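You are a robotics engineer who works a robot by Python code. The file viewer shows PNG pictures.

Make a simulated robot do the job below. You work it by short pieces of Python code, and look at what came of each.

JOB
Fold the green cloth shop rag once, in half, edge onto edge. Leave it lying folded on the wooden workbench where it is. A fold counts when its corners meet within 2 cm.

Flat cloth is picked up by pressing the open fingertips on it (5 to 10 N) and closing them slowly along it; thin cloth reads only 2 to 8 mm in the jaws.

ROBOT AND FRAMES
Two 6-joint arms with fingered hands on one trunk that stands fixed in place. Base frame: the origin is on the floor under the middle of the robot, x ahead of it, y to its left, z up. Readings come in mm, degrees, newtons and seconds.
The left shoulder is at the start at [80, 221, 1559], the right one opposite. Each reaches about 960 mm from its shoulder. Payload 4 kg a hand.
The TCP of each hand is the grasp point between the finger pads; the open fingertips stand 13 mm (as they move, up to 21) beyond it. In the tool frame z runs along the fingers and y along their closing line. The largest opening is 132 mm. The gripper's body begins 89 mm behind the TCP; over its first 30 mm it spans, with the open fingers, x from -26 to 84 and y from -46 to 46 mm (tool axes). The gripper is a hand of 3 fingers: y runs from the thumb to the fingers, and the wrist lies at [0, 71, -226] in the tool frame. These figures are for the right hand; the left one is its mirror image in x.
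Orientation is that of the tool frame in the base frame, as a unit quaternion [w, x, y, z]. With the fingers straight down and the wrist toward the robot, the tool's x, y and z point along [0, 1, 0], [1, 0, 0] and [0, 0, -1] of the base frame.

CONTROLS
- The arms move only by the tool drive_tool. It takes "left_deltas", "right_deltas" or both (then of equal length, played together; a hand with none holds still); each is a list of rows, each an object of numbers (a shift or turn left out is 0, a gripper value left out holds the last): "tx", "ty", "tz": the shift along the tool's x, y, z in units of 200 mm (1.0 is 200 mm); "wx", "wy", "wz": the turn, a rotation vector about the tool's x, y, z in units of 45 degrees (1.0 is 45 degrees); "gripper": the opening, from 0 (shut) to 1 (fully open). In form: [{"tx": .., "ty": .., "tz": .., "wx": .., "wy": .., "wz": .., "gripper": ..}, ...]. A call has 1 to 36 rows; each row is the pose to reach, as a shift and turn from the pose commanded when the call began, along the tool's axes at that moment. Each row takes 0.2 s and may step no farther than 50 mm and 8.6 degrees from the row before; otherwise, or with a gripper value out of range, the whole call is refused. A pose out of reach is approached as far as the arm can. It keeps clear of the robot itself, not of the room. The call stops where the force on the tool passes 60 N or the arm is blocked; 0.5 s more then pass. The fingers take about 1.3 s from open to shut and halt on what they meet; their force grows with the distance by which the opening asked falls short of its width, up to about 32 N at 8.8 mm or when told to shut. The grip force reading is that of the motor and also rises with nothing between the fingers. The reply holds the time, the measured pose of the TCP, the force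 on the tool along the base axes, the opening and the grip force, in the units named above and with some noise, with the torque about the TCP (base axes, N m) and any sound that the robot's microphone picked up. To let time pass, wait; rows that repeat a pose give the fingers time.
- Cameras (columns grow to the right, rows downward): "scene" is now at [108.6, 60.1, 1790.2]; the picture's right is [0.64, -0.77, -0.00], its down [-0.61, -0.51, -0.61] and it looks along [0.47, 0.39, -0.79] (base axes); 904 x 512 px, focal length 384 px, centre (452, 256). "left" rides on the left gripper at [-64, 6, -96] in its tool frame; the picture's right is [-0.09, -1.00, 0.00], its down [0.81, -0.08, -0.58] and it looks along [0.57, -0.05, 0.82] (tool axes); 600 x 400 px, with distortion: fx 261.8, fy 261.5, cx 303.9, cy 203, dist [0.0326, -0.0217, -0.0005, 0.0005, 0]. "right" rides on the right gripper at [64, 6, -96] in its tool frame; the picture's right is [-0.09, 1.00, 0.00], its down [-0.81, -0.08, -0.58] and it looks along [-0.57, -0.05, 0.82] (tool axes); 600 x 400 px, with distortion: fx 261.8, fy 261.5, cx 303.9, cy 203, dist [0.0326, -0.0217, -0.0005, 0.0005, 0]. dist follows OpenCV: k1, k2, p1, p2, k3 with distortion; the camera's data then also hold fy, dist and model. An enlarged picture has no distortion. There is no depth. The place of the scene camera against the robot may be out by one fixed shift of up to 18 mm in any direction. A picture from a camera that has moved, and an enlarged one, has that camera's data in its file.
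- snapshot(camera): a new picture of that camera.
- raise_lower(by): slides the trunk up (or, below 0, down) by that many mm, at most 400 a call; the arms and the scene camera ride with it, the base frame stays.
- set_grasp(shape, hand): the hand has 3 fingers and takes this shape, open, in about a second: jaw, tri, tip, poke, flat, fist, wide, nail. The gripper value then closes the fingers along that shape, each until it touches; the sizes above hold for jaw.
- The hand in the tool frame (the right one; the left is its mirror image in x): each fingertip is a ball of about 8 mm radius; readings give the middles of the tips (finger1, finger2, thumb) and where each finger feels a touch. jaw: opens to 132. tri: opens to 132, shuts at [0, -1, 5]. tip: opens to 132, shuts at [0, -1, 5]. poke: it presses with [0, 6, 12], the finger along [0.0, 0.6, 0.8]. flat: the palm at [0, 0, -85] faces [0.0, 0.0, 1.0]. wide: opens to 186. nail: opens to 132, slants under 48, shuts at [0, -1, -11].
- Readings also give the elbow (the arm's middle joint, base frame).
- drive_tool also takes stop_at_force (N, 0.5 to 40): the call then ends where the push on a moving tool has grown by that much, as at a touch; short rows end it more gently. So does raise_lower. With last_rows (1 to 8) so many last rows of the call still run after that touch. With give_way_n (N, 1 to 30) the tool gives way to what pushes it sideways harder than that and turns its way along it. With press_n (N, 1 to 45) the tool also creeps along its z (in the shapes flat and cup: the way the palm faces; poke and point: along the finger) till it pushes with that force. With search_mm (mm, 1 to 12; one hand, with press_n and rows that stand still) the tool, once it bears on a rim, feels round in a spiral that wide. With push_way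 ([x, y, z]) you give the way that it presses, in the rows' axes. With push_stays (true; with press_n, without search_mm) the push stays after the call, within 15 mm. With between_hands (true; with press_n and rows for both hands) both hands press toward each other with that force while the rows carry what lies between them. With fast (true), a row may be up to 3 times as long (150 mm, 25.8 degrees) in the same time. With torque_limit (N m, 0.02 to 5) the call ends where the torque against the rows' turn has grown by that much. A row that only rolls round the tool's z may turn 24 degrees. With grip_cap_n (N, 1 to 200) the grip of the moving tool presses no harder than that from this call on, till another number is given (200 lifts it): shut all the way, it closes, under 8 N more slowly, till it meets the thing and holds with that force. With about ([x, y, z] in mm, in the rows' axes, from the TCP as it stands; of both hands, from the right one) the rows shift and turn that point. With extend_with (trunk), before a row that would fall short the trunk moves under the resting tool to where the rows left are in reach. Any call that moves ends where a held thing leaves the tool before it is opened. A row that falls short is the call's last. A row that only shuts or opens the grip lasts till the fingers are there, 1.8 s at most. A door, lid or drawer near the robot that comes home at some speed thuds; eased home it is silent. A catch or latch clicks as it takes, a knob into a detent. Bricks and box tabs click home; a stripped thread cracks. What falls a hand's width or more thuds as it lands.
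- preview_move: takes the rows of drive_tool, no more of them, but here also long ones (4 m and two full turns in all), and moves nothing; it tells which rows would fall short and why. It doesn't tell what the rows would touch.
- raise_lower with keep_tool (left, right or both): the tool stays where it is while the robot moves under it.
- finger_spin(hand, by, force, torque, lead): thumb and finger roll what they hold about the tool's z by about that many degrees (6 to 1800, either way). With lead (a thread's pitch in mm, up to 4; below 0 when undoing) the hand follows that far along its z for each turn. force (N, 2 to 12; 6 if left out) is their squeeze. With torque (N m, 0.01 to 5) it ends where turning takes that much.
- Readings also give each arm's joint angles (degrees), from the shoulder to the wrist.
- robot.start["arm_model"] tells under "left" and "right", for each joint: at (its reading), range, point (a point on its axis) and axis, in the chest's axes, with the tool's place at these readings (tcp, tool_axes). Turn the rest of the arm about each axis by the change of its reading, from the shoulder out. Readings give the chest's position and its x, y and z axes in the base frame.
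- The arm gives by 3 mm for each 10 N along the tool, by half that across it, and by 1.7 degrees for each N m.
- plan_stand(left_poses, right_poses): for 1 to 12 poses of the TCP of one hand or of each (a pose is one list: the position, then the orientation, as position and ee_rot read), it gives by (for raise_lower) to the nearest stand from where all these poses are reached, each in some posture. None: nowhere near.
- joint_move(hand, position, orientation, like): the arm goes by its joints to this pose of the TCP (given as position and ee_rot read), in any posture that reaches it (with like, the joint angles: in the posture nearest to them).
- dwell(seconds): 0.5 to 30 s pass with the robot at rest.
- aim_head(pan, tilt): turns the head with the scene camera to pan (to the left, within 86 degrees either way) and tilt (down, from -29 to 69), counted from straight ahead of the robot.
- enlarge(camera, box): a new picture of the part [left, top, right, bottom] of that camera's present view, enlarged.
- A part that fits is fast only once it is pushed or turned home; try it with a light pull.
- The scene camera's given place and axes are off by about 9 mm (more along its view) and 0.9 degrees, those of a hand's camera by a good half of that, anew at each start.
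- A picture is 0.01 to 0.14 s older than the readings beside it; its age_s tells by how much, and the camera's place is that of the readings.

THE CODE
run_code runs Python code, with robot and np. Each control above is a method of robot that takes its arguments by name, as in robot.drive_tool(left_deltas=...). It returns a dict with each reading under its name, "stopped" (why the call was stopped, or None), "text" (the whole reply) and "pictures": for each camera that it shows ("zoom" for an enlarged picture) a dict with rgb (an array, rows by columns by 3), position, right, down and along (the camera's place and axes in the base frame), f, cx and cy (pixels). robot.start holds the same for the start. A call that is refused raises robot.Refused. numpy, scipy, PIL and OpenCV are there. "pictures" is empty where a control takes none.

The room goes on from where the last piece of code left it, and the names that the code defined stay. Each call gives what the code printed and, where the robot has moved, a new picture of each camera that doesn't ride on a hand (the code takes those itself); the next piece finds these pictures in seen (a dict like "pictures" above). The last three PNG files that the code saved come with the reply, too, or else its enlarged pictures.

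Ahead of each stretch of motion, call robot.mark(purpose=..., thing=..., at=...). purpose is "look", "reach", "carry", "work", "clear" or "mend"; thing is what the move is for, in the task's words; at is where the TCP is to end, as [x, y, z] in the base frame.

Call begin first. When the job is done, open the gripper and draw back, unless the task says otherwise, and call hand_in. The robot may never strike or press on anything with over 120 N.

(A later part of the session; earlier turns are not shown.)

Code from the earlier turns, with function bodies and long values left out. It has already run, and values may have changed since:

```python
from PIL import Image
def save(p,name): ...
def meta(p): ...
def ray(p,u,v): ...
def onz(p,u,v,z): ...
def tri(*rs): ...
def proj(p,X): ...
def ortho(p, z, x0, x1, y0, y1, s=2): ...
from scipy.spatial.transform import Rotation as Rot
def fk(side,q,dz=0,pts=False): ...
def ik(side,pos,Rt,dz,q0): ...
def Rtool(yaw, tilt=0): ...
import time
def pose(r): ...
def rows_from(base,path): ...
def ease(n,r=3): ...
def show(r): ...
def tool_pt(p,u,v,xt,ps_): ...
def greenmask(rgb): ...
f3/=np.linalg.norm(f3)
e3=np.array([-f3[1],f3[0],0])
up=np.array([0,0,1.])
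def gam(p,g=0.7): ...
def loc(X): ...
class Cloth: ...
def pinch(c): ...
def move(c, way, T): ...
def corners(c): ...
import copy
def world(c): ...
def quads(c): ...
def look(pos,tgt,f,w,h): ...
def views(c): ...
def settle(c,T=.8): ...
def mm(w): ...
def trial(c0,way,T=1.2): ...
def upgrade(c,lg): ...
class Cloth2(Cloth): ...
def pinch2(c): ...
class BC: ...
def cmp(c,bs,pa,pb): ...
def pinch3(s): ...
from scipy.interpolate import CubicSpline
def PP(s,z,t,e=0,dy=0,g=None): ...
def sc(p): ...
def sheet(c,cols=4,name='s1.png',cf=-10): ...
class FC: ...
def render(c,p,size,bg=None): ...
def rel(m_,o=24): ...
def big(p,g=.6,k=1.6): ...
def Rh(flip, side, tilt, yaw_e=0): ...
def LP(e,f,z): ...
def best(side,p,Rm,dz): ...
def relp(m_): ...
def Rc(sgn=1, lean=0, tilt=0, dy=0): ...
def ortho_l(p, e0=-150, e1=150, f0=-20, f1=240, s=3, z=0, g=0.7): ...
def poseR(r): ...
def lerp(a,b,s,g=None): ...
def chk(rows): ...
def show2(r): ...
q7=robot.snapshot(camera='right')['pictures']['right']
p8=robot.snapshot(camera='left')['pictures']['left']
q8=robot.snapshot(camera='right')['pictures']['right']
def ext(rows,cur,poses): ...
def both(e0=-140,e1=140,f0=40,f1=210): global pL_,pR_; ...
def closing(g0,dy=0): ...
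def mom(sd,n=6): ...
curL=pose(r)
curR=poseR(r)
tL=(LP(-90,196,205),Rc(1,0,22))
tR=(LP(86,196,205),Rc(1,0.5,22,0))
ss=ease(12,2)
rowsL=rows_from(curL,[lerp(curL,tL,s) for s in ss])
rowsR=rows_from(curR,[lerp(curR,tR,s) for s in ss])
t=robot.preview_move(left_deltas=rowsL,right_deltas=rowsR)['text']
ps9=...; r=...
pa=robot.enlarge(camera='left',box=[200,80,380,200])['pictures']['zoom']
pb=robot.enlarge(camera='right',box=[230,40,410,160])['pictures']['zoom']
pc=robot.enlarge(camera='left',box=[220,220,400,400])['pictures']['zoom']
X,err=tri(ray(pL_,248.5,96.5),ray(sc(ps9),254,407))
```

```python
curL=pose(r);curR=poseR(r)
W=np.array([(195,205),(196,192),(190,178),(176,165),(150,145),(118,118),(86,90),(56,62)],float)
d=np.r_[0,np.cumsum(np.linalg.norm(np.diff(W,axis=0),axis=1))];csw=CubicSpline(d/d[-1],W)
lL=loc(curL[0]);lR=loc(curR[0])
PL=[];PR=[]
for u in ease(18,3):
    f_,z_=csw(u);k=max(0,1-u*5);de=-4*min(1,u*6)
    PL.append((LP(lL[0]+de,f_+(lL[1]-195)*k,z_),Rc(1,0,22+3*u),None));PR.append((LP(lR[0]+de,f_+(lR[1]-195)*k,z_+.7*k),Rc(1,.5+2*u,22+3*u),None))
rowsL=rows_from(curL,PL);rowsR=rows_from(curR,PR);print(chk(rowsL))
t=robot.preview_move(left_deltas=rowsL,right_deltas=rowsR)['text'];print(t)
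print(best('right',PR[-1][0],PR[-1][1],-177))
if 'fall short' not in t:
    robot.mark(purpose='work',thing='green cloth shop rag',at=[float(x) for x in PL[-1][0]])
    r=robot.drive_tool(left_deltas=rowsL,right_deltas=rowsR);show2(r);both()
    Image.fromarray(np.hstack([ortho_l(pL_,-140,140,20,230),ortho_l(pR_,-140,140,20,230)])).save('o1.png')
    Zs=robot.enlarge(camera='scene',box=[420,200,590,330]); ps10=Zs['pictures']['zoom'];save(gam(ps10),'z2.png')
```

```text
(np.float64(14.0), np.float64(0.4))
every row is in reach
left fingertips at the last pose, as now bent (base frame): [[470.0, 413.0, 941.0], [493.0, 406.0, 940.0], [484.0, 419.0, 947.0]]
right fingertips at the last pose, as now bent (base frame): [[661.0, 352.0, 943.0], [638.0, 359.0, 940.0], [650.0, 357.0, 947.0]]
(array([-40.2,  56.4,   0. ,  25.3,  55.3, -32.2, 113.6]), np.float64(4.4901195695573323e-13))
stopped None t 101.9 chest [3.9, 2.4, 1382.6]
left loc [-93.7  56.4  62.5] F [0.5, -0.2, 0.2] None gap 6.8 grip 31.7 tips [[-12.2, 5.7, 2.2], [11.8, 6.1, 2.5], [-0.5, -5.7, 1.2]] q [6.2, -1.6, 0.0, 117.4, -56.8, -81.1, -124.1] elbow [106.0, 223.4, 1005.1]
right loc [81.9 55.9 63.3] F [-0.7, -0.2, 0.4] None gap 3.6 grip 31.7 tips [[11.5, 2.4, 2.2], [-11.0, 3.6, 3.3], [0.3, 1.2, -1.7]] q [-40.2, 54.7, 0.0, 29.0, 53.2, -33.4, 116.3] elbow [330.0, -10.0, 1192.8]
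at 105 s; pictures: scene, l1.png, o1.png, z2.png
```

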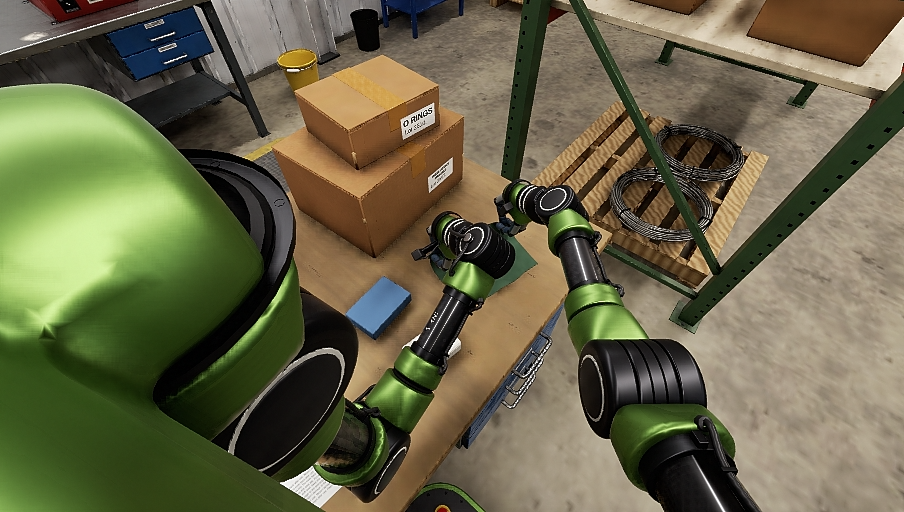

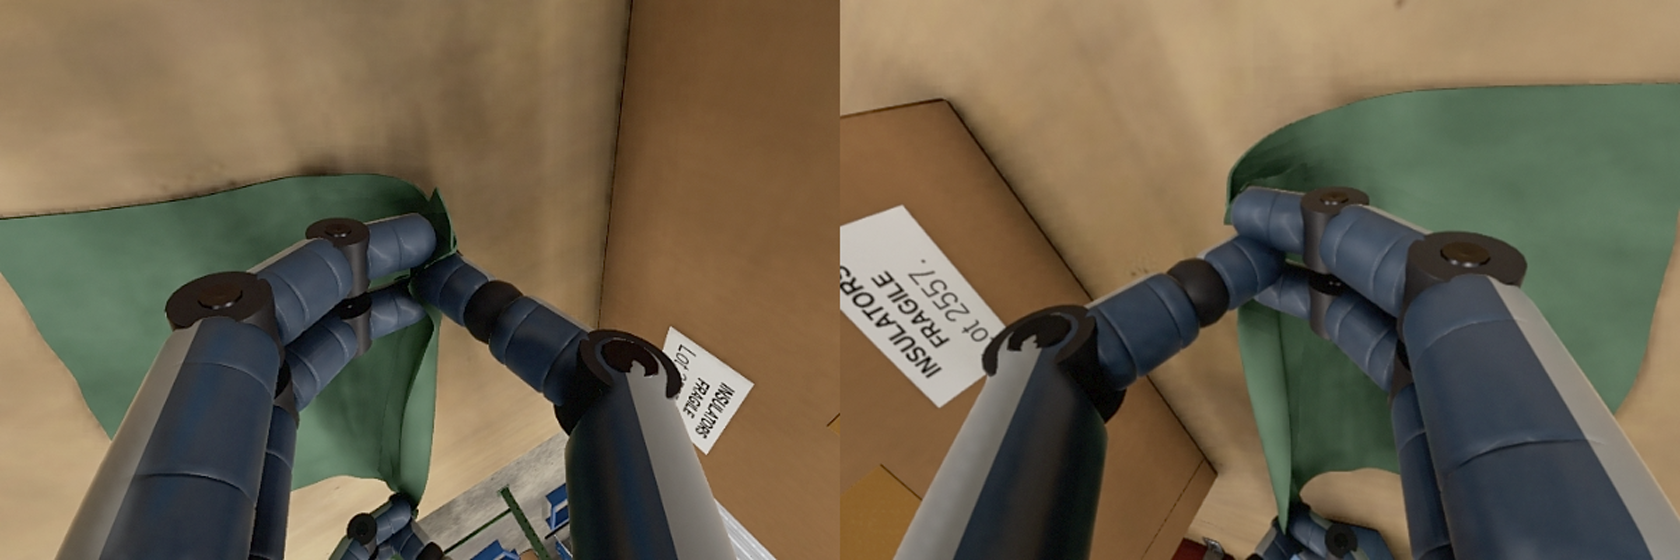

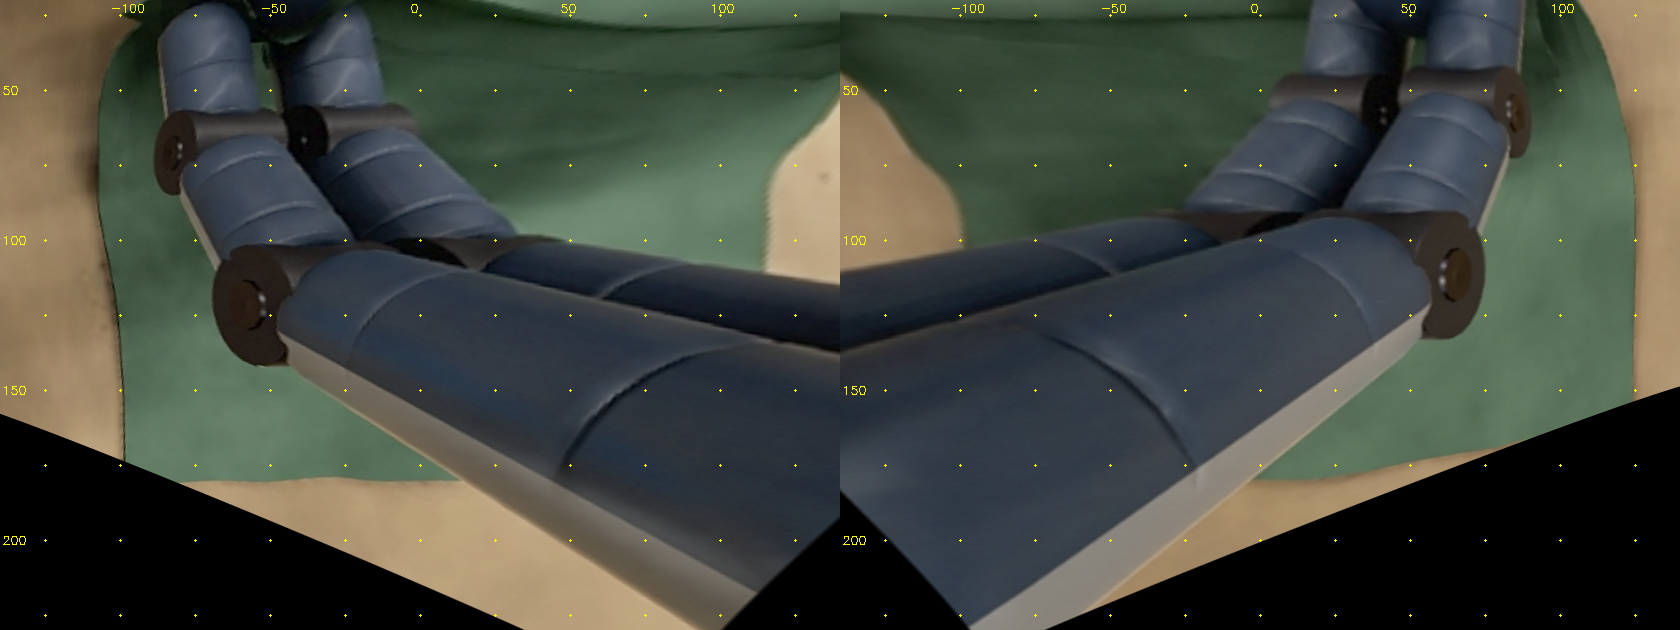

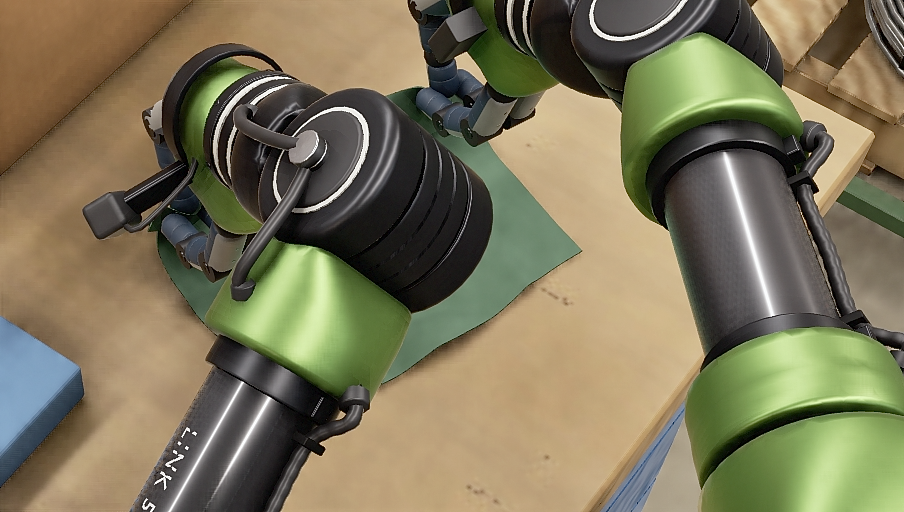

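```python
s10=sc(ps10)
print('scene B',loc(onz(s10,581,251,883)),'knot',loc(onz(s10,566,302,883)),'edge',[loc(onz(s10,*q,883)) for q in((384,384),(440,345),(490,320),(530,285),(490,147),(205,323))])
print('knot left cam',loc(onz(p8,*proj(p8,LP(84,186,0)),883)))
pa=robot.enlarge(camera='left',box=[190,190,400,400])['pictures']['zoom'];save(big(pa,.5,2),'z1.png')
pb=robot.enlarge(camera='right',box=[220,190,430,400])['pictures']['zoom'];save(big(pb,.5,2),'z2.png')
pc=robot.enlarge(camera='left',box=[240,110,345,215])['pictures']['zoom'];pd=robot.enlarge(camera='right',box=[250,80,355,185])['pictures']['zoom']
Image.fromarray(np.hstack([big(pc,.45,1.8)['rgb'],big(pd,.45,1.8)['rgb']])).save('z3.png')
```

```text
scene B [113.2 163.2   0. ] knot [ 81.9 187.7   0. ] edge [array([-41. , 178.2,   0. ]), array([  1.3, 173.4,   0. ]), array([ 36.2, 174.6,  -0. ]), array([ 71.5, 167. ,   0. ]), array([116.4,  68.8,   0. ]), array([-106. ,   89.9,   -0. ])]
knot left cam [ 84. 186.   0.]
at 112 s; pictures: z1.png, z2.png
```

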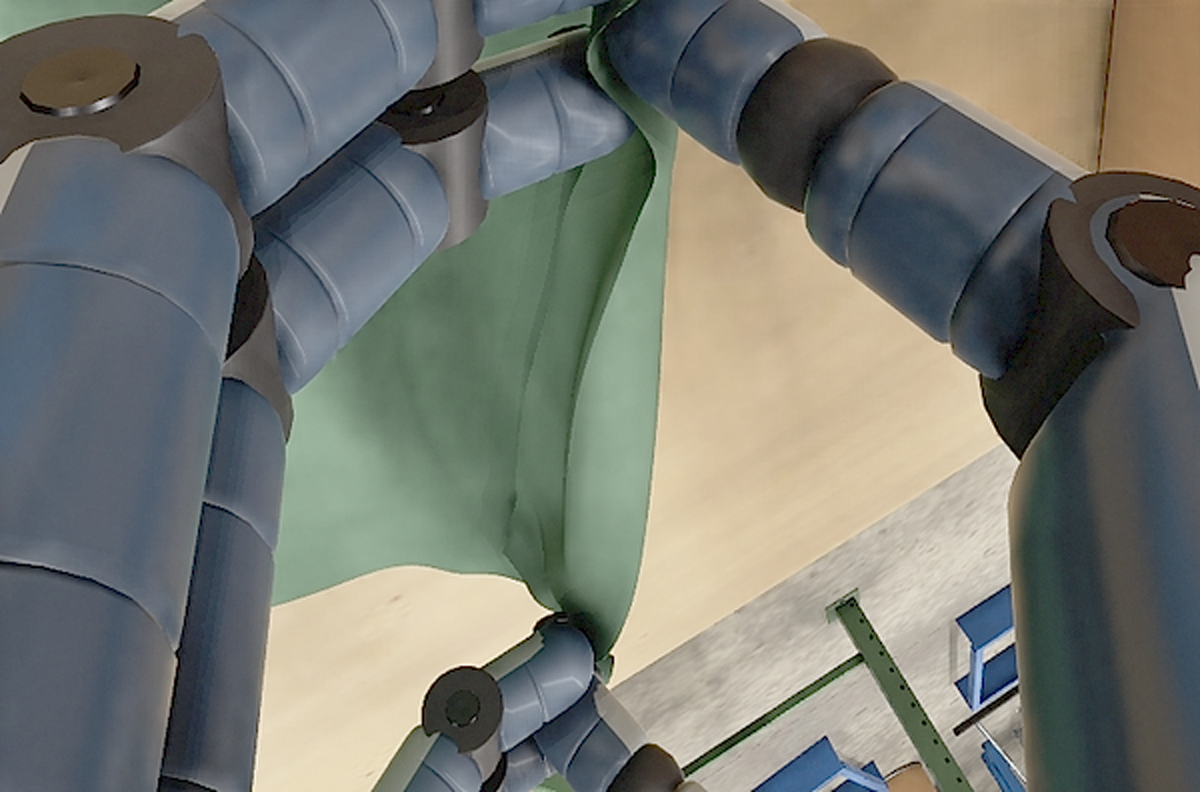

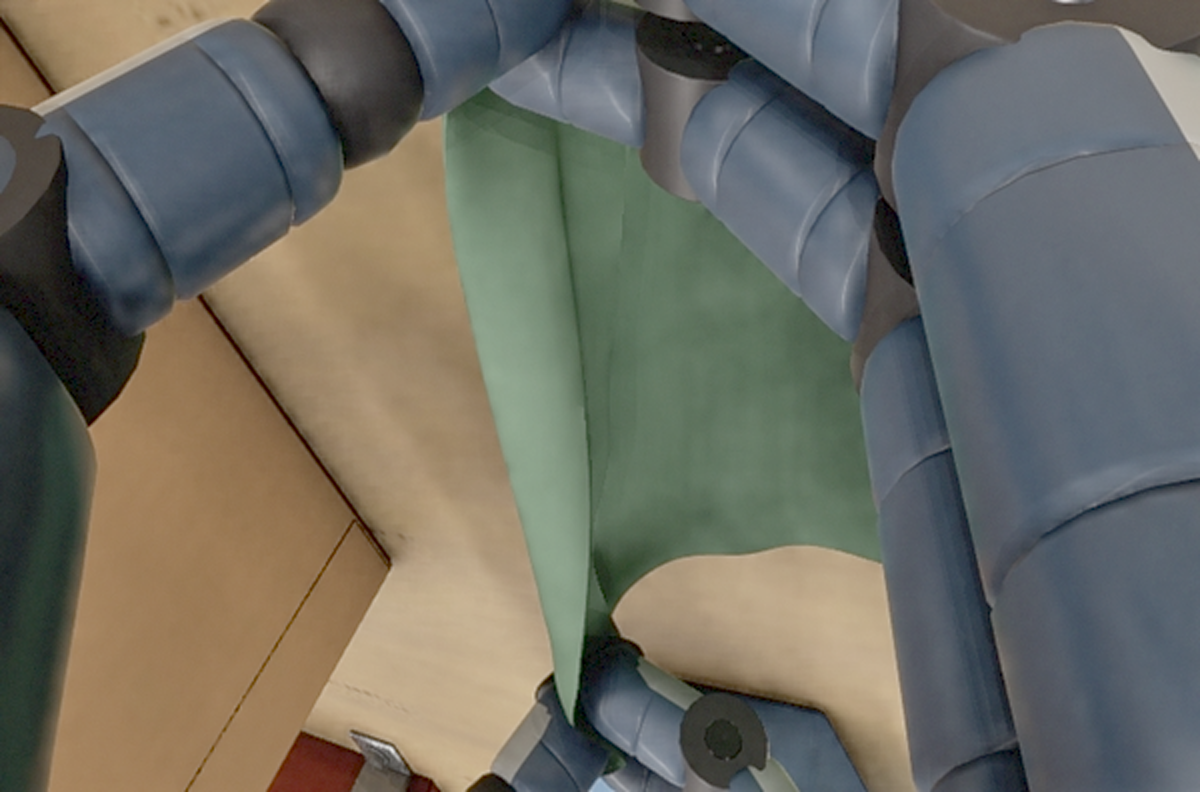

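View /workdir/runs/start0/z3.png

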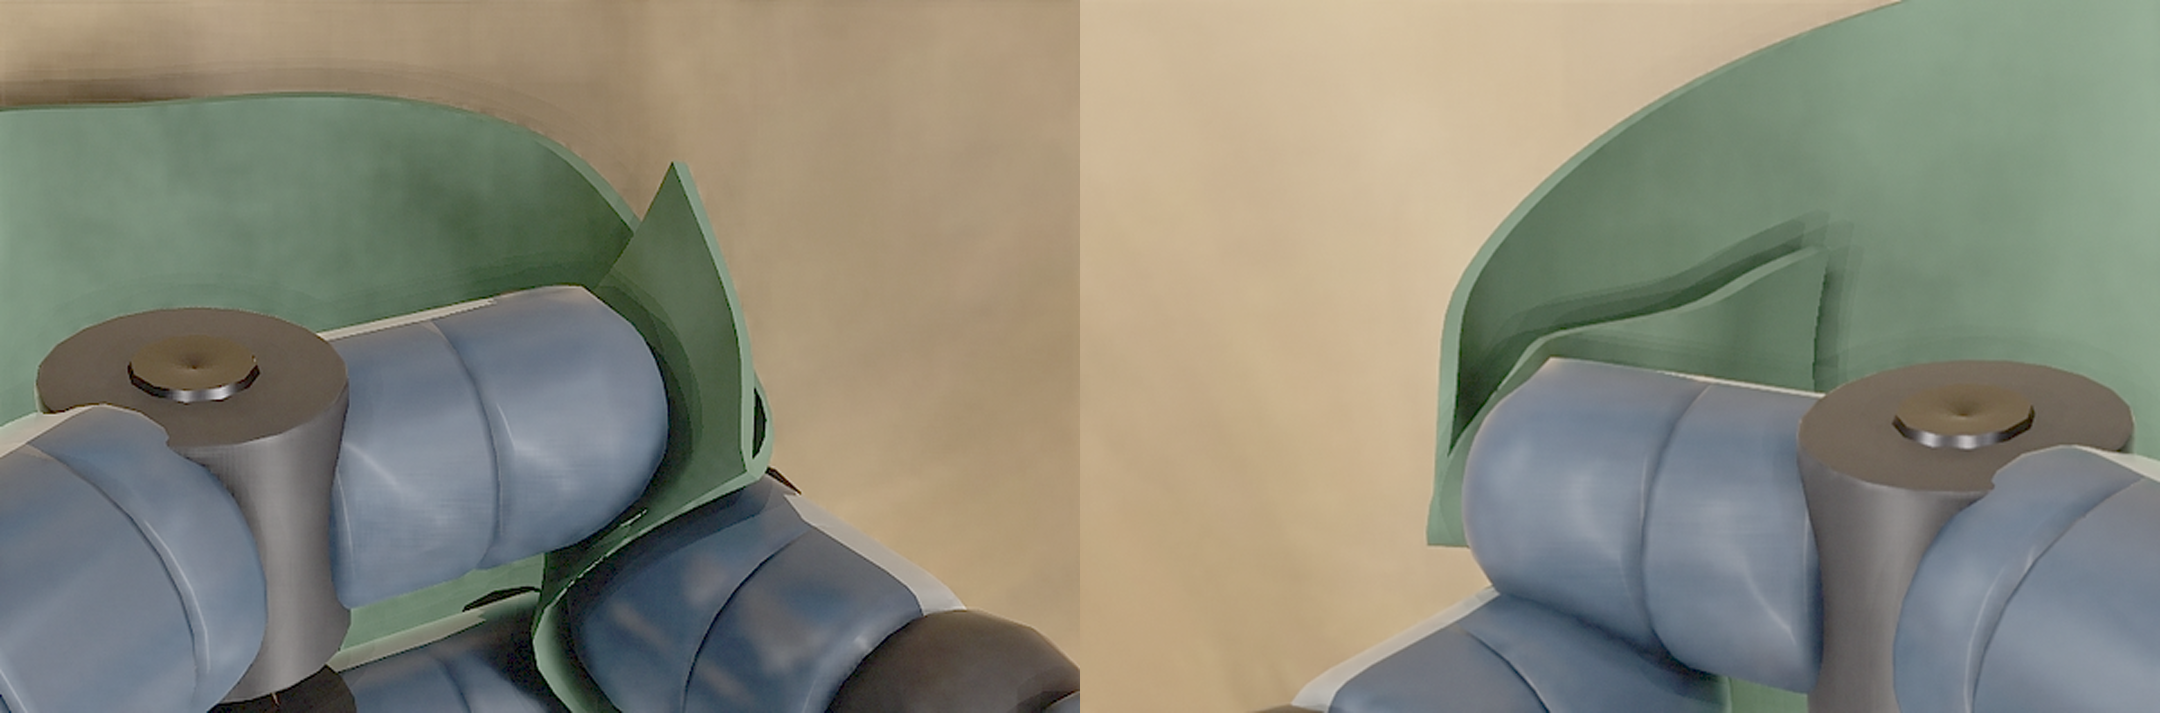

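```python
def fixR(p):
    # right camera corrected by its fingertip offset (7,11 px)
    q=dict(p);R_=Rot.from_rotvec((np.array(p['down'])*7/261.8-np.array(p['right'])*11/261.8)*0.5).as_matrix()
    for k in('right','down','along'):q[k]=R_@np.array(p[k])
    q['position']=np.array(p['position'])+(np.array(p['right'])*7+np.array(p['down'])*11)/261.8*122*0.5
    return q
P_,R_=poseR(r);print([proj(fixR(q8),poseR(r)[0]*0+LP(*x)) for x in((100.4,169.6,50.3),(87.9,121.2,50))],'A seen',loc(onz(fixR(q8),352,95,883)),'D seen',loc(onz(fixR(q8),349,337,883)),loc(onz(fixR(q7),329,71,883)))
X,err=tri(ray(fixR(pd),(1828-1080)/1.8,248/1.8),ray(pa,505/2,548/2));print('A',loc(X),err)
o,d=ray(fixR(pd),(1828-1080)/1.8,248/1.8)
for z in (10,20,30,40): X=o+d*(883+z-o[2])/d[2];print('A ray',loc(X),proj(pa,X)*2)
o,d=ray(pc,675/1.8,160/1.8)
for z in (30,40,50): X=o+d*(883+z-o[2])/d[2];print('D ray',loc(X),proj(fixR(pb),X)*2)
def on_e(p,u,v,e):
    o,d=ray(p,u,v);return loc(o+d*(e-loc(o)[0])/(d@e3))
print('right side edge',[on_e(fixR(pR_),u/1.4,v/1.4,e) for u,v,e in((388,222,100),(390,170,104),(430,128,108),(480,105,112),(540,92,114))])
print('left side edge',[on_e(pL_,u/1.4,v/1.4,e) for u,v,e in((455,250,-104),(430,192,-108),(400,178,-108),(320,174,-108))])
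```

```text
[array([350.4, 143.6]), array([244.5, 178.7])] A seen [110.9 178.1   0. ] D seen [-123.   176.9    0. ] [109.2 179.4   0. ]
A [98.3 53.9 16.4] [np.float64(1.2401256933357143), np.float64(1.2401256933355889)]
A ray [96.4 53.  10. ] [496.1 521.3]
A ray [99.5 56.6 20. ] [495.  567.5]
A ray [102.6  60.2  30. ] [493.9 616.2]
A ray [105.7  63.8  40. ] [492.7 667.7]
D ray [-111.3   40.3   30. ] [576.2 567.7]
D ray [-115.3   45.8   40. ] [582.9 622.2]
D ray [-119.4   51.4   50. ] [589.9 679.9]
right side edge [array([100. ,  53.7,  74.3]), array([104. ,  38.6,  45. ]), array([108. ,  34.6,   2.5]), array([112. ,  47.8, -23.8]), array([114. ,  70.5, -40.8])]
left side edge [array([-104. ,   49.5,   62.6]), array([-108. ,   41. ,   25.9]), array([-108. ,   46.7,    9.4]), array([-108. ,   77. ,    0.6])]
at 112 s; pictures: none, as the robot has not moved
```

```python
class Two:
    def __init__(s,lgs,shear=.1,mu=.5,muc=.6):
        c=s.c=FC(lgs,shear=shear,mu=mu,muc=muc);n=c.n;a=c.a*1000
        for i in range(n):
            for j in range(n):
                ap=31+12*np.clip((j-3)/22,0,1);za=213-14*np.clip((j-3)/22,0,1);d=i*a-ap
                c.x[:,:,i,j]=np.array([(j-14)*a,196-2.5*np.tanh(d/3),za-abs(d)])[:,None]/1000
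        s.pins=[([i*n+j for i,j in((2,2),(2,3),(3,2),(3,3),(3,4),(4,3),(5,2),(5,3),(5,4),(6,2),(6,3))],np.array([((j-14)*a+90,{2:2,3:1.5,4:0,5:-1.5,6:-2}[i],{2:-6,3:1.5,4:8,5:1.5,6:-6}[i]) for i,j in((2,2),(2,3),(3,2),(3,3),(3,4),(4,3),(5,2),(5,3),(5,4),(6,2),(6,3))])),
                ([i*n+j for i,j in((5,25),(6,25))],np.array([((j-14)*a-87,{5:2.5,6:-2.5}[i],{5:-11,6:-5}[i]) for i,j in((5,25),(6,25))]))]
        s.st=np.tile(np.array([[-90,196,205,0.],[87,196,205,0]]),(c.B,1,1));s.on=[True,True]
    def take(s,ix):
        o=copy.copy(s);o.c=s.c.take(ix);o.st=s.st[ix].copy();o.on=list(s.on);o.pins=list(s.pins);return o
    def run(s,ways,T,sph=True):
        c=s.c;N=int(T/c.dt);t=np.arange(N+1)*c.dt;S=np.zeros((N+1,c.B,2,4))
        for b in range(c.B):
            w_=ways[b];tt=[0]+[q[0] for q in w_]
            for h in(0,1):
                W=np.array([s.st[b,h]]+[q[1+h] for q in w_],float)
                for k in range(4):S[:,b,h,k]=np.interp(t,tt,W[:,k])
        th=np.radians(S[...,3]);ca,sa=np.cos(th)[...,None],np.sin(th)[...,None]
        def tf(rel,k,h): return np.stack([S[k,:,h,0,None]+rel[:,0],S[k,:,h,1,None]+rel[:,1]*ca[k,:,h]+rel[:,2]*sa[k,:,h],S[k,:,h,2,None]-rel[:,1]*sa[k,:,h]+rel[:,2]*ca[k,:,h]])/1000
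        hs=[h for h in(0,1) if s.on[h]];pin=np.concatenate([s.pins[h][0] for h in hs]).astype(int) if hs else None
        tips=np.array([(12,9,-2),(-12,9,-2),(12,17,5),(-12,17,5),(0,-9,-1),(0,-14,8.)]);Cp=None
        for k in range(1,N+1):
            sp_=None
            if sph and hs:
                C=np.concatenate([tf(tips,k,h) for h in hs],2).astype(np.float32);V=(C-Cp)/c.dt if Cp is not None else 0*C;Cp=C;sp_=(C,V,np.float32(.007))
            c.step(pin,np.concatenate([tf(s.pins[h][1],k,h) for h in hs],2) if hs else None,None,sp_)
        s.st=S[-1]
    def rep(s,b): x=s.c.full(b).x.reshape(29,29,3)*1000;return 'D',x[0,0],'M',x[0,14],'A',x[0,-1],'C',x[-1,0,:2],'B',x[-1,-1,:2],'fold',x[:,::7,1].min(0)
def sheet2(T_,cols=4,name='s1.png'):
    c=T_.c;o=LP(0,110,0)
    ims=[np.vstack([render(c.full(b),look(o+up*1000,o,1400,400,290),(400,290)),render(c.full(b),look(o+e3*500+up*200+f3*400,o+up*15,1150,400,220),(400,220))]) for b in range(c.B)]
    Image.fromarray(np.vstack([np.hstack(ims[i:i+cols]) for i in range(0,c.B,cols)])).save(name)
t0=time.time()
T0=Two([.008,.011])
w1=[(.3,(-90,196,205,22),(87,196,205,22))]+[(.3+1.5*u,(-90-4*min(1,6*u),*csw(u),22+3*u),(87-4*min(1,6*u),*csw(u),22+3*u)) for u in np.linspace(.05,1,20)]
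T0.run([w1]*2,2.0,sph=False);print(time.time()-t0)
for b in(0,1):print(T0.rep(b))
sheet2(T0,2)
```

```text
8.749066829681396
('D', array([-113.8,   59. ,   40.1]), 'M', array([-9. , 65. , 24.5]), 'A', array([100.8,  75.5,  15.2]), 'C', array([-115. ,  193.1]), 'B', array([105.1, 193.7]), 'fold', array([52.1, 52. , 48.6, 48.7, 50.6]))
('D', array([-114.4,   58.2,   40.5]), 'M', array([-8.9, 68.4, 25.8]), 'A', array([101.2,  75.6,  15.6]), 'C', array([-114.1,  194.9]), 'B', array([105.9, 194. ]), 'fold', array([52.1, 51.7, 48.1, 48.2, 50.1]))
at 112 s; pictures: s1.png
```

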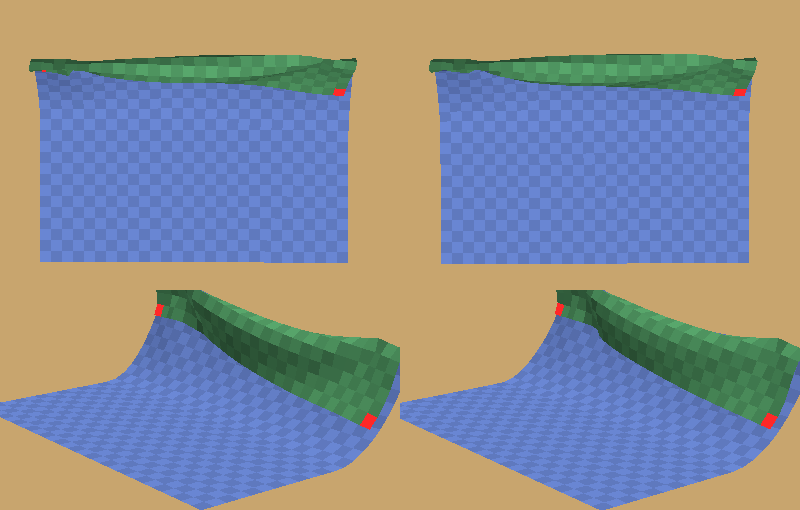

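```python
t0=time.time()
T1=T0.take([0,1,0,1])
def plan(fl,zl,fr,zr,bl,br,s=18):
    return [(.4,(-90,90,60,15),(86,88,62,20)),(.9,(-94+s,fl,zl,0),(82+s,fr,zr,12)),(1.1,(-94+s,fl,zl,0),(82+s,fr,zr,12)),(1.35,(-94+s,fl-bl*.35,zl-12,0),(82+s,fr-br*.35,zr-14,12)),(1.8,(-94+s,fl-bl,11,0),(81+s,fr-br,13,15))]
T1.run([plan(146,38,133,52,15,18)]*2+[plan(146,38,133,52,25,34)]*2,2.0);print(time.time()-t0)
for b in range(4):print(T1.rep(b))
sheet2(T1,4)
```

```text
16.129796266555786
('D', array([-96.3, 147.4,   7.1]), 'M', array([ 11.5, 137.4,   1.3]), 'A', array([120.7, 120.7,   0. ]), 'C', array([-114.5,  188.8]), 'B', array([105.3, 199.1]), 'fold', array([103. ,  97.4,  89.5,  81. ,  73.4]))
('D', array([-96.1, 148.6,   3.7]), 'M', array([ 12.9, 151.1,   1.1]), 'A', array([118.8, 119.4,   0. ]), 'C', array([-113.7,  189.6]), 'B', array([105.9, 200.8]), 'fold', array([102.9,  95. ,  87. ,  80.5,  72.6]))
('D', array([-96.5, 138. ,   4.3]), 'M', array([ 13.5, 144.2,   1.5]), 'A', array([122.2, 124.9,  -0. ]), 'C', array([-114.5,  188.7]), 'B', array([105.3, 199.1]), 'fold', array([103.1,  97. ,  87.2,  86.4,  79.2]))
('D', array([-96.4, 138.2,   5.5]), 'M', array([ 13.5, 143.5,   1.4]), 'A', array([123.7, 137. ,  -0. ]), 'C', array([-113.7,  189.6]), 'B', array([106. , 200.8]), 'fold', array([102.8,  93.3,  85.5,  75.5,  66.8]))
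at 112 s; pictures: s1.png
```

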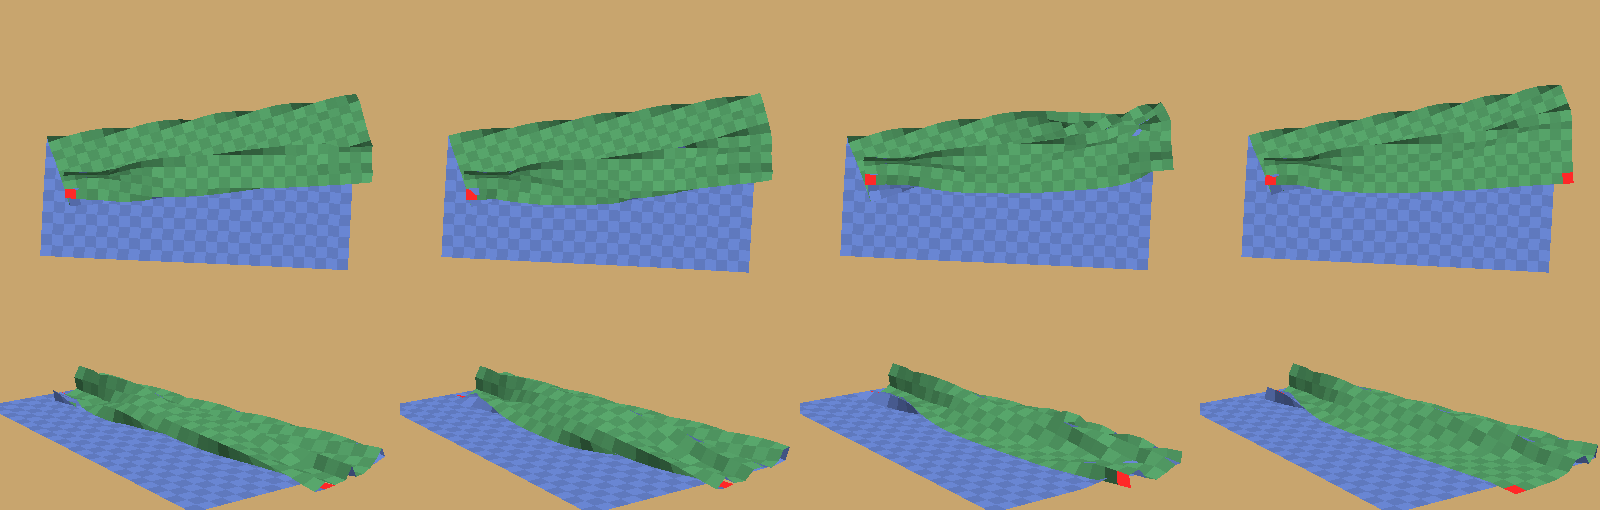

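```python
t0=time.time()
T1=T0.take([0,1,0,1])
def planO(fl,fr,zr=58,zl=38,endl=142,endr=152):
    return [(.4,(-92,95,64,15),(84,100,68,20)),(.8,(-92,135,54,5),(83,150,68,15)),(1.2,(-92,fl,zl,0),(81,fr,zr,10)),(1.4,(-92,fl,zl,0),(81,fr,zr,10)),(1.6,(-92,fl-3,zl-8,0),(82,fr-8,zr-14,10)),(1.9,(-93,(fl+endl)/2,22,0),(83,(fr+endr)/2-4,32,10)),(2.3,(-94,endl,11,0),(83,endr,15,10))]
T1.run([planO(160,198)]*2+[planO(150,183,endr=143)]*2,2.45);print(time.time()-t0)
for b in range(4):print(T1.rep(b))
sheet2(T1,4)
```

```text
39.10197401046753
('D', array([-114.8,  158.8,    3.7]), 'M', array([ -9.5, 179.2,   1.7]), 'A', array([100. , 194.9,   1.5]), 'C', array([-115. ,  192.5]), 'B', array([105.1, 195. ]), 'fold', array([113.9, 114.7, 115.1, 115.6, 116.5]))
('D', array([-115.4,  157.7,    4. ]), 'M', array([ -9.7, 178.8,   1.5]), 'A', array([ 99.3, 195.2,   1.5]), 'C', array([-114.1,  193.5]), 'B', array([105.9, 196.3]), 'fold', array([114.9, 114.7, 114.2, 113.9, 114.1]))
('D', array([-115.1,  157.2,    6.3]), 'M', array([ -8.1, 174.8,   1.5]), 'A', array([101.7, 185.1,   1.5]), 'C', array([-115. ,  192.6]), 'B', array([105.1, 194.7]), 'fold', array([110.3, 107.9, 107.2, 107.6, 108.3]))
('D', array([-115.1,  158.5,    2.9]), 'M', array([ -7.7, 174.1,   1.4]), 'A', array([102.1, 185.1,   1.5]), 'C', array([-114.1,  193.5]), 'B', array([105.9, 195.9]), 'fold', array([107.2, 107.6, 106.1, 105.1, 105.1]))
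at 112 s; pictures: s1.png
```

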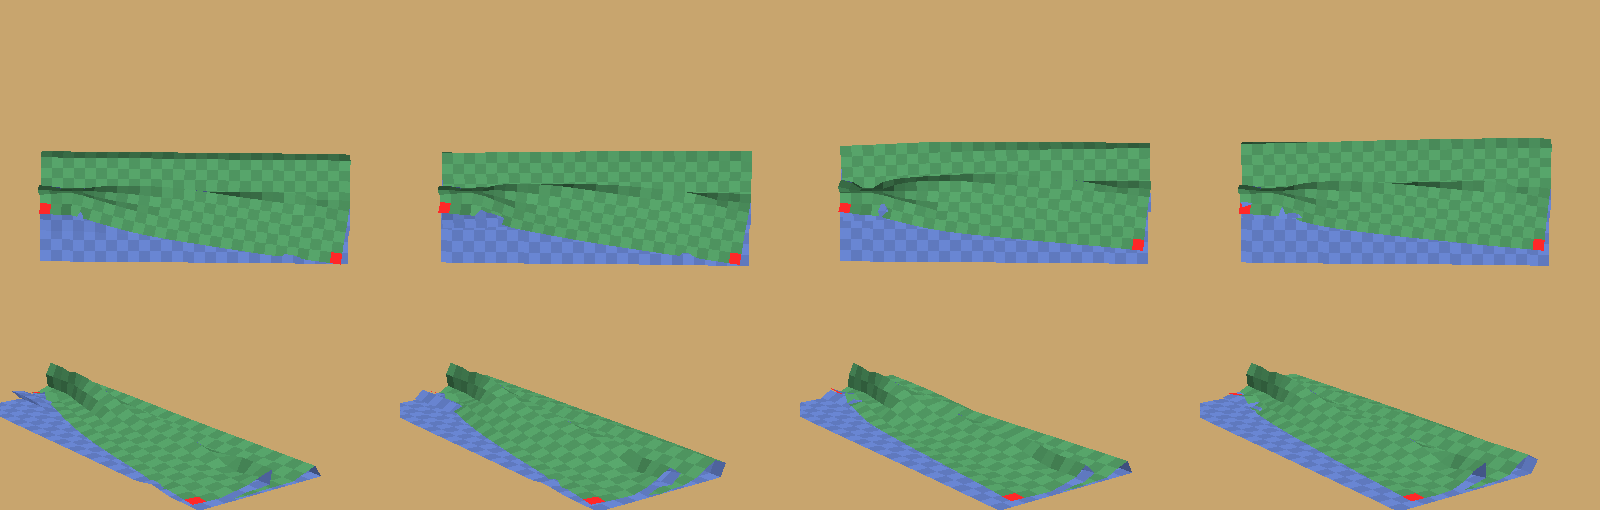

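```python
t0=time.time()
T1=T0.take([0,1,0,1])
def planS(sh,fl,fr,back):
    return [(.8,(-94+sh,fl,44,0),(81+sh,fr,62,18)),(1.0,(-94+sh,fl,44,0),(81+sh,fr,62,18)),(1.2,(-94+sh,fl,42,0),(81+sh,fr-8,48,20)),(1.8,(-93+sh,fl-4,36,0),(79+sh,fr-back,15,27))]
T1.run([planS(16,116,120,42)]*2+[planS(22,110,115,36)]*2,1.9)
for b in range(4):print(T1.rep(b))
sheet2(T1,4,'s1.png')
# right lets go, then drags the corner tip
T2=T1.take([0,1,2,3]);T2.on=[True,False];hold=[[(.3,tuple(T2.st[b,0]),tuple(T2.st[b,1]))] for b in range(4)];T2.run(hold,.3)
k=0*29+28;T2.pins[1]=([k],np.zeros((1,3)));T2.on=[True,True]
for b in range(4):T2.st[b,1]=np.r_[T2.c.x[:,b,0,28]*1000,0]
T2.run([[(1.2,(-85,143,33,0),(116,186,0,0)),(1.5,(-93,147,30,0),(108,193,1.6,0)),(1.9,(-94,140,11,0),(108,193,1.6,0))]]*4,2.0,sph=False)
for b in range(4):print(T2.rep(b))
sheet2(T2,4,'s2.png');print(time.time()-t0)
```

```text
('D', array([-96.9, 117.2,  14.4]), 'M', array([  9.2, 111.3,   1.4]), 'A', array([118.3, 113.6,   0. ]), 'C', array([-114. ,  183.9]), 'B', array([105.1, 203.9]), 'fold', array([67.8, 69.5, 68.8, 66.6, 64.5]))
('D', array([-97.1, 116. ,  14.4]), 'M', array([  8.3, 120.5,   1.4]), 'A', array([118.1, 114.2,   1.1]), 'C', array([-112.9,  184.7]), 'B', array([106.4, 205.3]), 'fold', array([68.1, 66.4, 63. , 59.3, 57.3]))
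('D', array([-90.8, 111.4,  14.4]), 'M', array([ 11.6, 112.8,   1.3]), 'A', array([121.3, 116.6,   1.4]), 'C', array([-112.8,  177.4]), 'B', array([104.8, 209.9]), 'fold', array([61.1, 62.6, 65.5, 68.7, 66.7]))
('D', array([-91.2, 109.2,  14.4]), 'M', array([ 12.1, 115. ,   1.2]), 'A', array([121.4, 116.9,   1.2]), 'C', array([-111.9,  178.3]), 'B', array([105.9, 211.3]), 'fold', array([62.3, 63.2, 63.3, 61.1, 62.4]))
('D', array([-109.4,  149.2,    1.6]), 'M', array([ -3.6, 156.1,   1.4]), 'A', array([108. , 193. ,   1.6]), 'C', array([-113.9,  183.9]), 'B', array([105.1, 204.1]), 'fold', array([ 75.2,  84.5,  92.2,  97.2, 103.1]))
('D', array([-115.4,  154.6,    5.4]), 'M', array([ -9.8, 183.6,   1.4]), 'A', array([108. , 193. ,   1.6]), 'C', array([-114.8,  191. ]), 'B', array([104.8, 203.3]), 'fold', array([81.4, 83.8, 87. , 90.4, 93.6]))
('D', array([-114.3,  146.6,    0. ]), 'M', array([ -9.3, 180.8,   1.4]), 'A', array([108. , 193. ,   1.6]), 'C', array([-113.3,  179.4]), 'B', array([104.5, 209.8]), 'fold', array([ 73.3,  84.9,  92.9, 100.8, 111.2]))
('D', array([-114.5,  147.6,    0. ]), 'M', array([ -9.8, 183.4,   1.4]), 'A', array([108. , 193. ,   1.6]), 'C', array([-112.1,  179.8]), 'B', array([105.8, 211.2]), 'fold', array([ 73.4,  85.6,  94.3, 103.8, 119.2]))
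50.12061858177185
at 112 s; pictures: s1.png, s2.png
```

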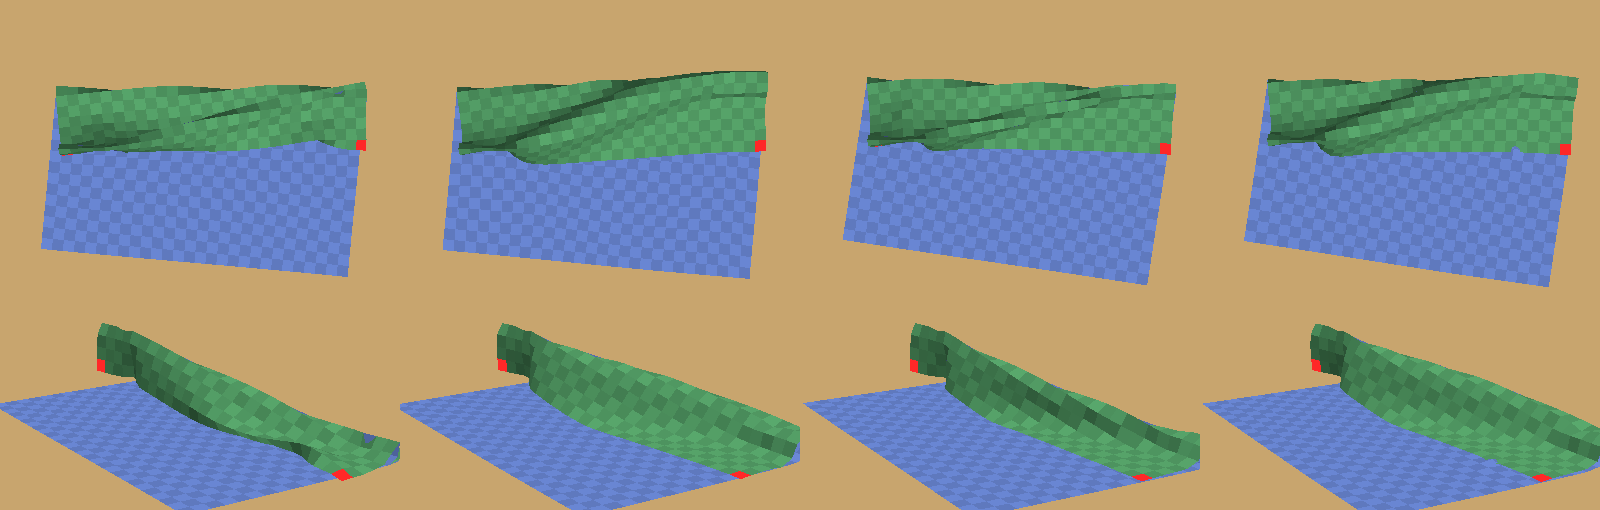

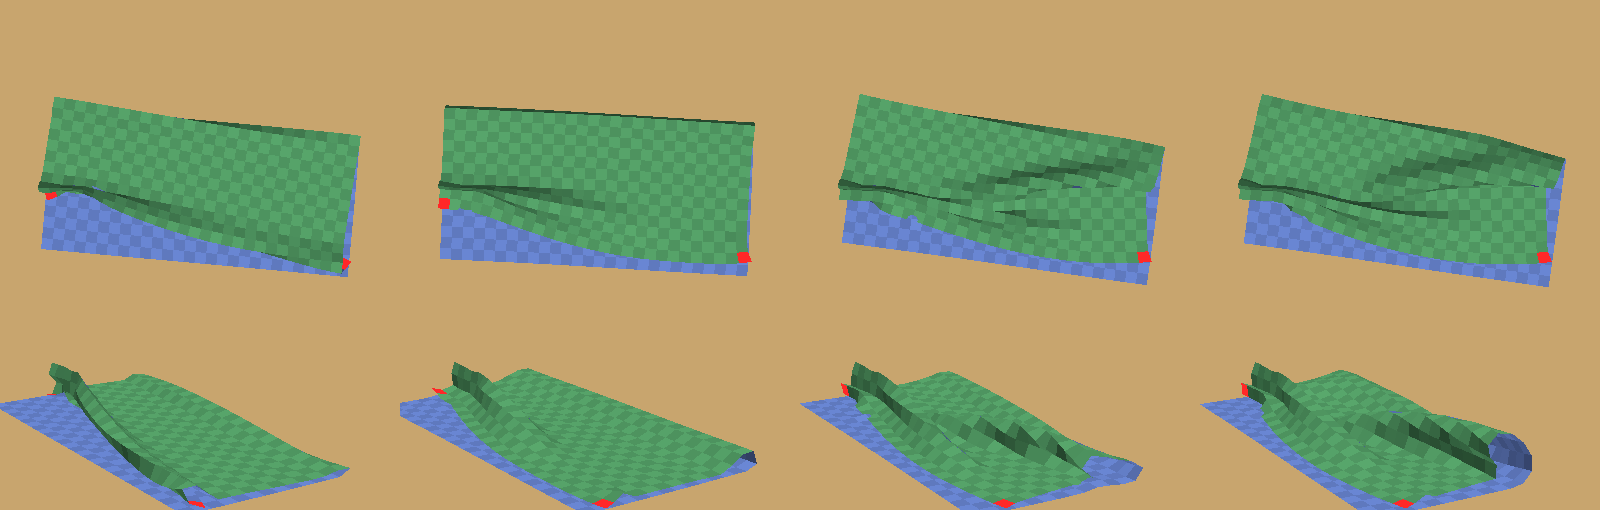

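```python
curL=pose(r);curR=poseR(r)
tL=(LP(-73,103,48),Rc(1,0,4));tR=(LP(101,96,64),Rc(1,3,20))
ss=ease(9,2)
PL=[lerp(curL,tL,s) for s in ss];PR=[lerp(curR,tR,s) for s in ss]
for i,s in enumerate(ss): PL[i][0][2]=curL[0][2]+(tL[0][2]-curL[0][2])*s*s
rowsL=rows_from(curL,PL);rowsR=rows_from(curR,PR)
t=robot.preview_move(left_deltas=rowsL,right_deltas=rowsR)['text'];print(t)
def looks(f0=20,f1=210):
    global psx
    both();Image.fromarray(np.hstack([ortho_l(pL_,-140,150,f0,f1),ortho_l(fixR(pR_),-140,150,f0,f1)])).save('o1.png')
    psx=robot.enlarge(camera='scene',box=[420,200,590,330])['pictures']['zoom'];save(gam(psx),'z2.png')
if 'fall short' not in t:
    robot.mark(purpose='work',thing='green cloth shop rag',at=[float(x) for x in tL[0]])
    r=robot.drive_tool(left_deltas=rowsL,right_deltas=rowsR);show2(r);looks()
```

```text
every row is in reach
left fingertips at the last pose, as now bent (base frame): [[474.0, 361.0, 929.0], [497.0, 353.0, 928.0], [489.0, 368.0, 931.0]]
right fingertips at the last pose, as now bent (base frame): [[666.0, 308.0, 944.0], [643.0, 315.0, 941.0], [655.0, 313.0, 948.0]]
stopped None t 119.0 chest [4.1, 2.3, 1382.6]
left loc [-72.6 102.1  48. ] F [0.4, -1.1, -0.8] None gap 6.8 grip 32.1 tips [[-12.2, 5.7, 2.2], [11.8, 6.1, 2.5], [-0.5, -5.7, 1.2]] q [9.0, 4.4, 0.0, 116.3, -38.0, -94.7, -130.0] elbow [145.0, 230.8, 1009.4]
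right loc [101.4  95.6  62.8] F [-0.7, 0.2, 0.5] None gap 3.6 grip 32.4 tips [[11.5, 2.4, 2.2], [-11.0, 3.6, 3.3], [0.3, 1.2, -1.7]] q [-37.8, 49.0, 0.0, 42.1, 41.4, -42.2, 127.3] elbow [323.6, -31.1, 1169.2]
at 123 s; pictures: scene, l1.png, o1.png, z2.png
```

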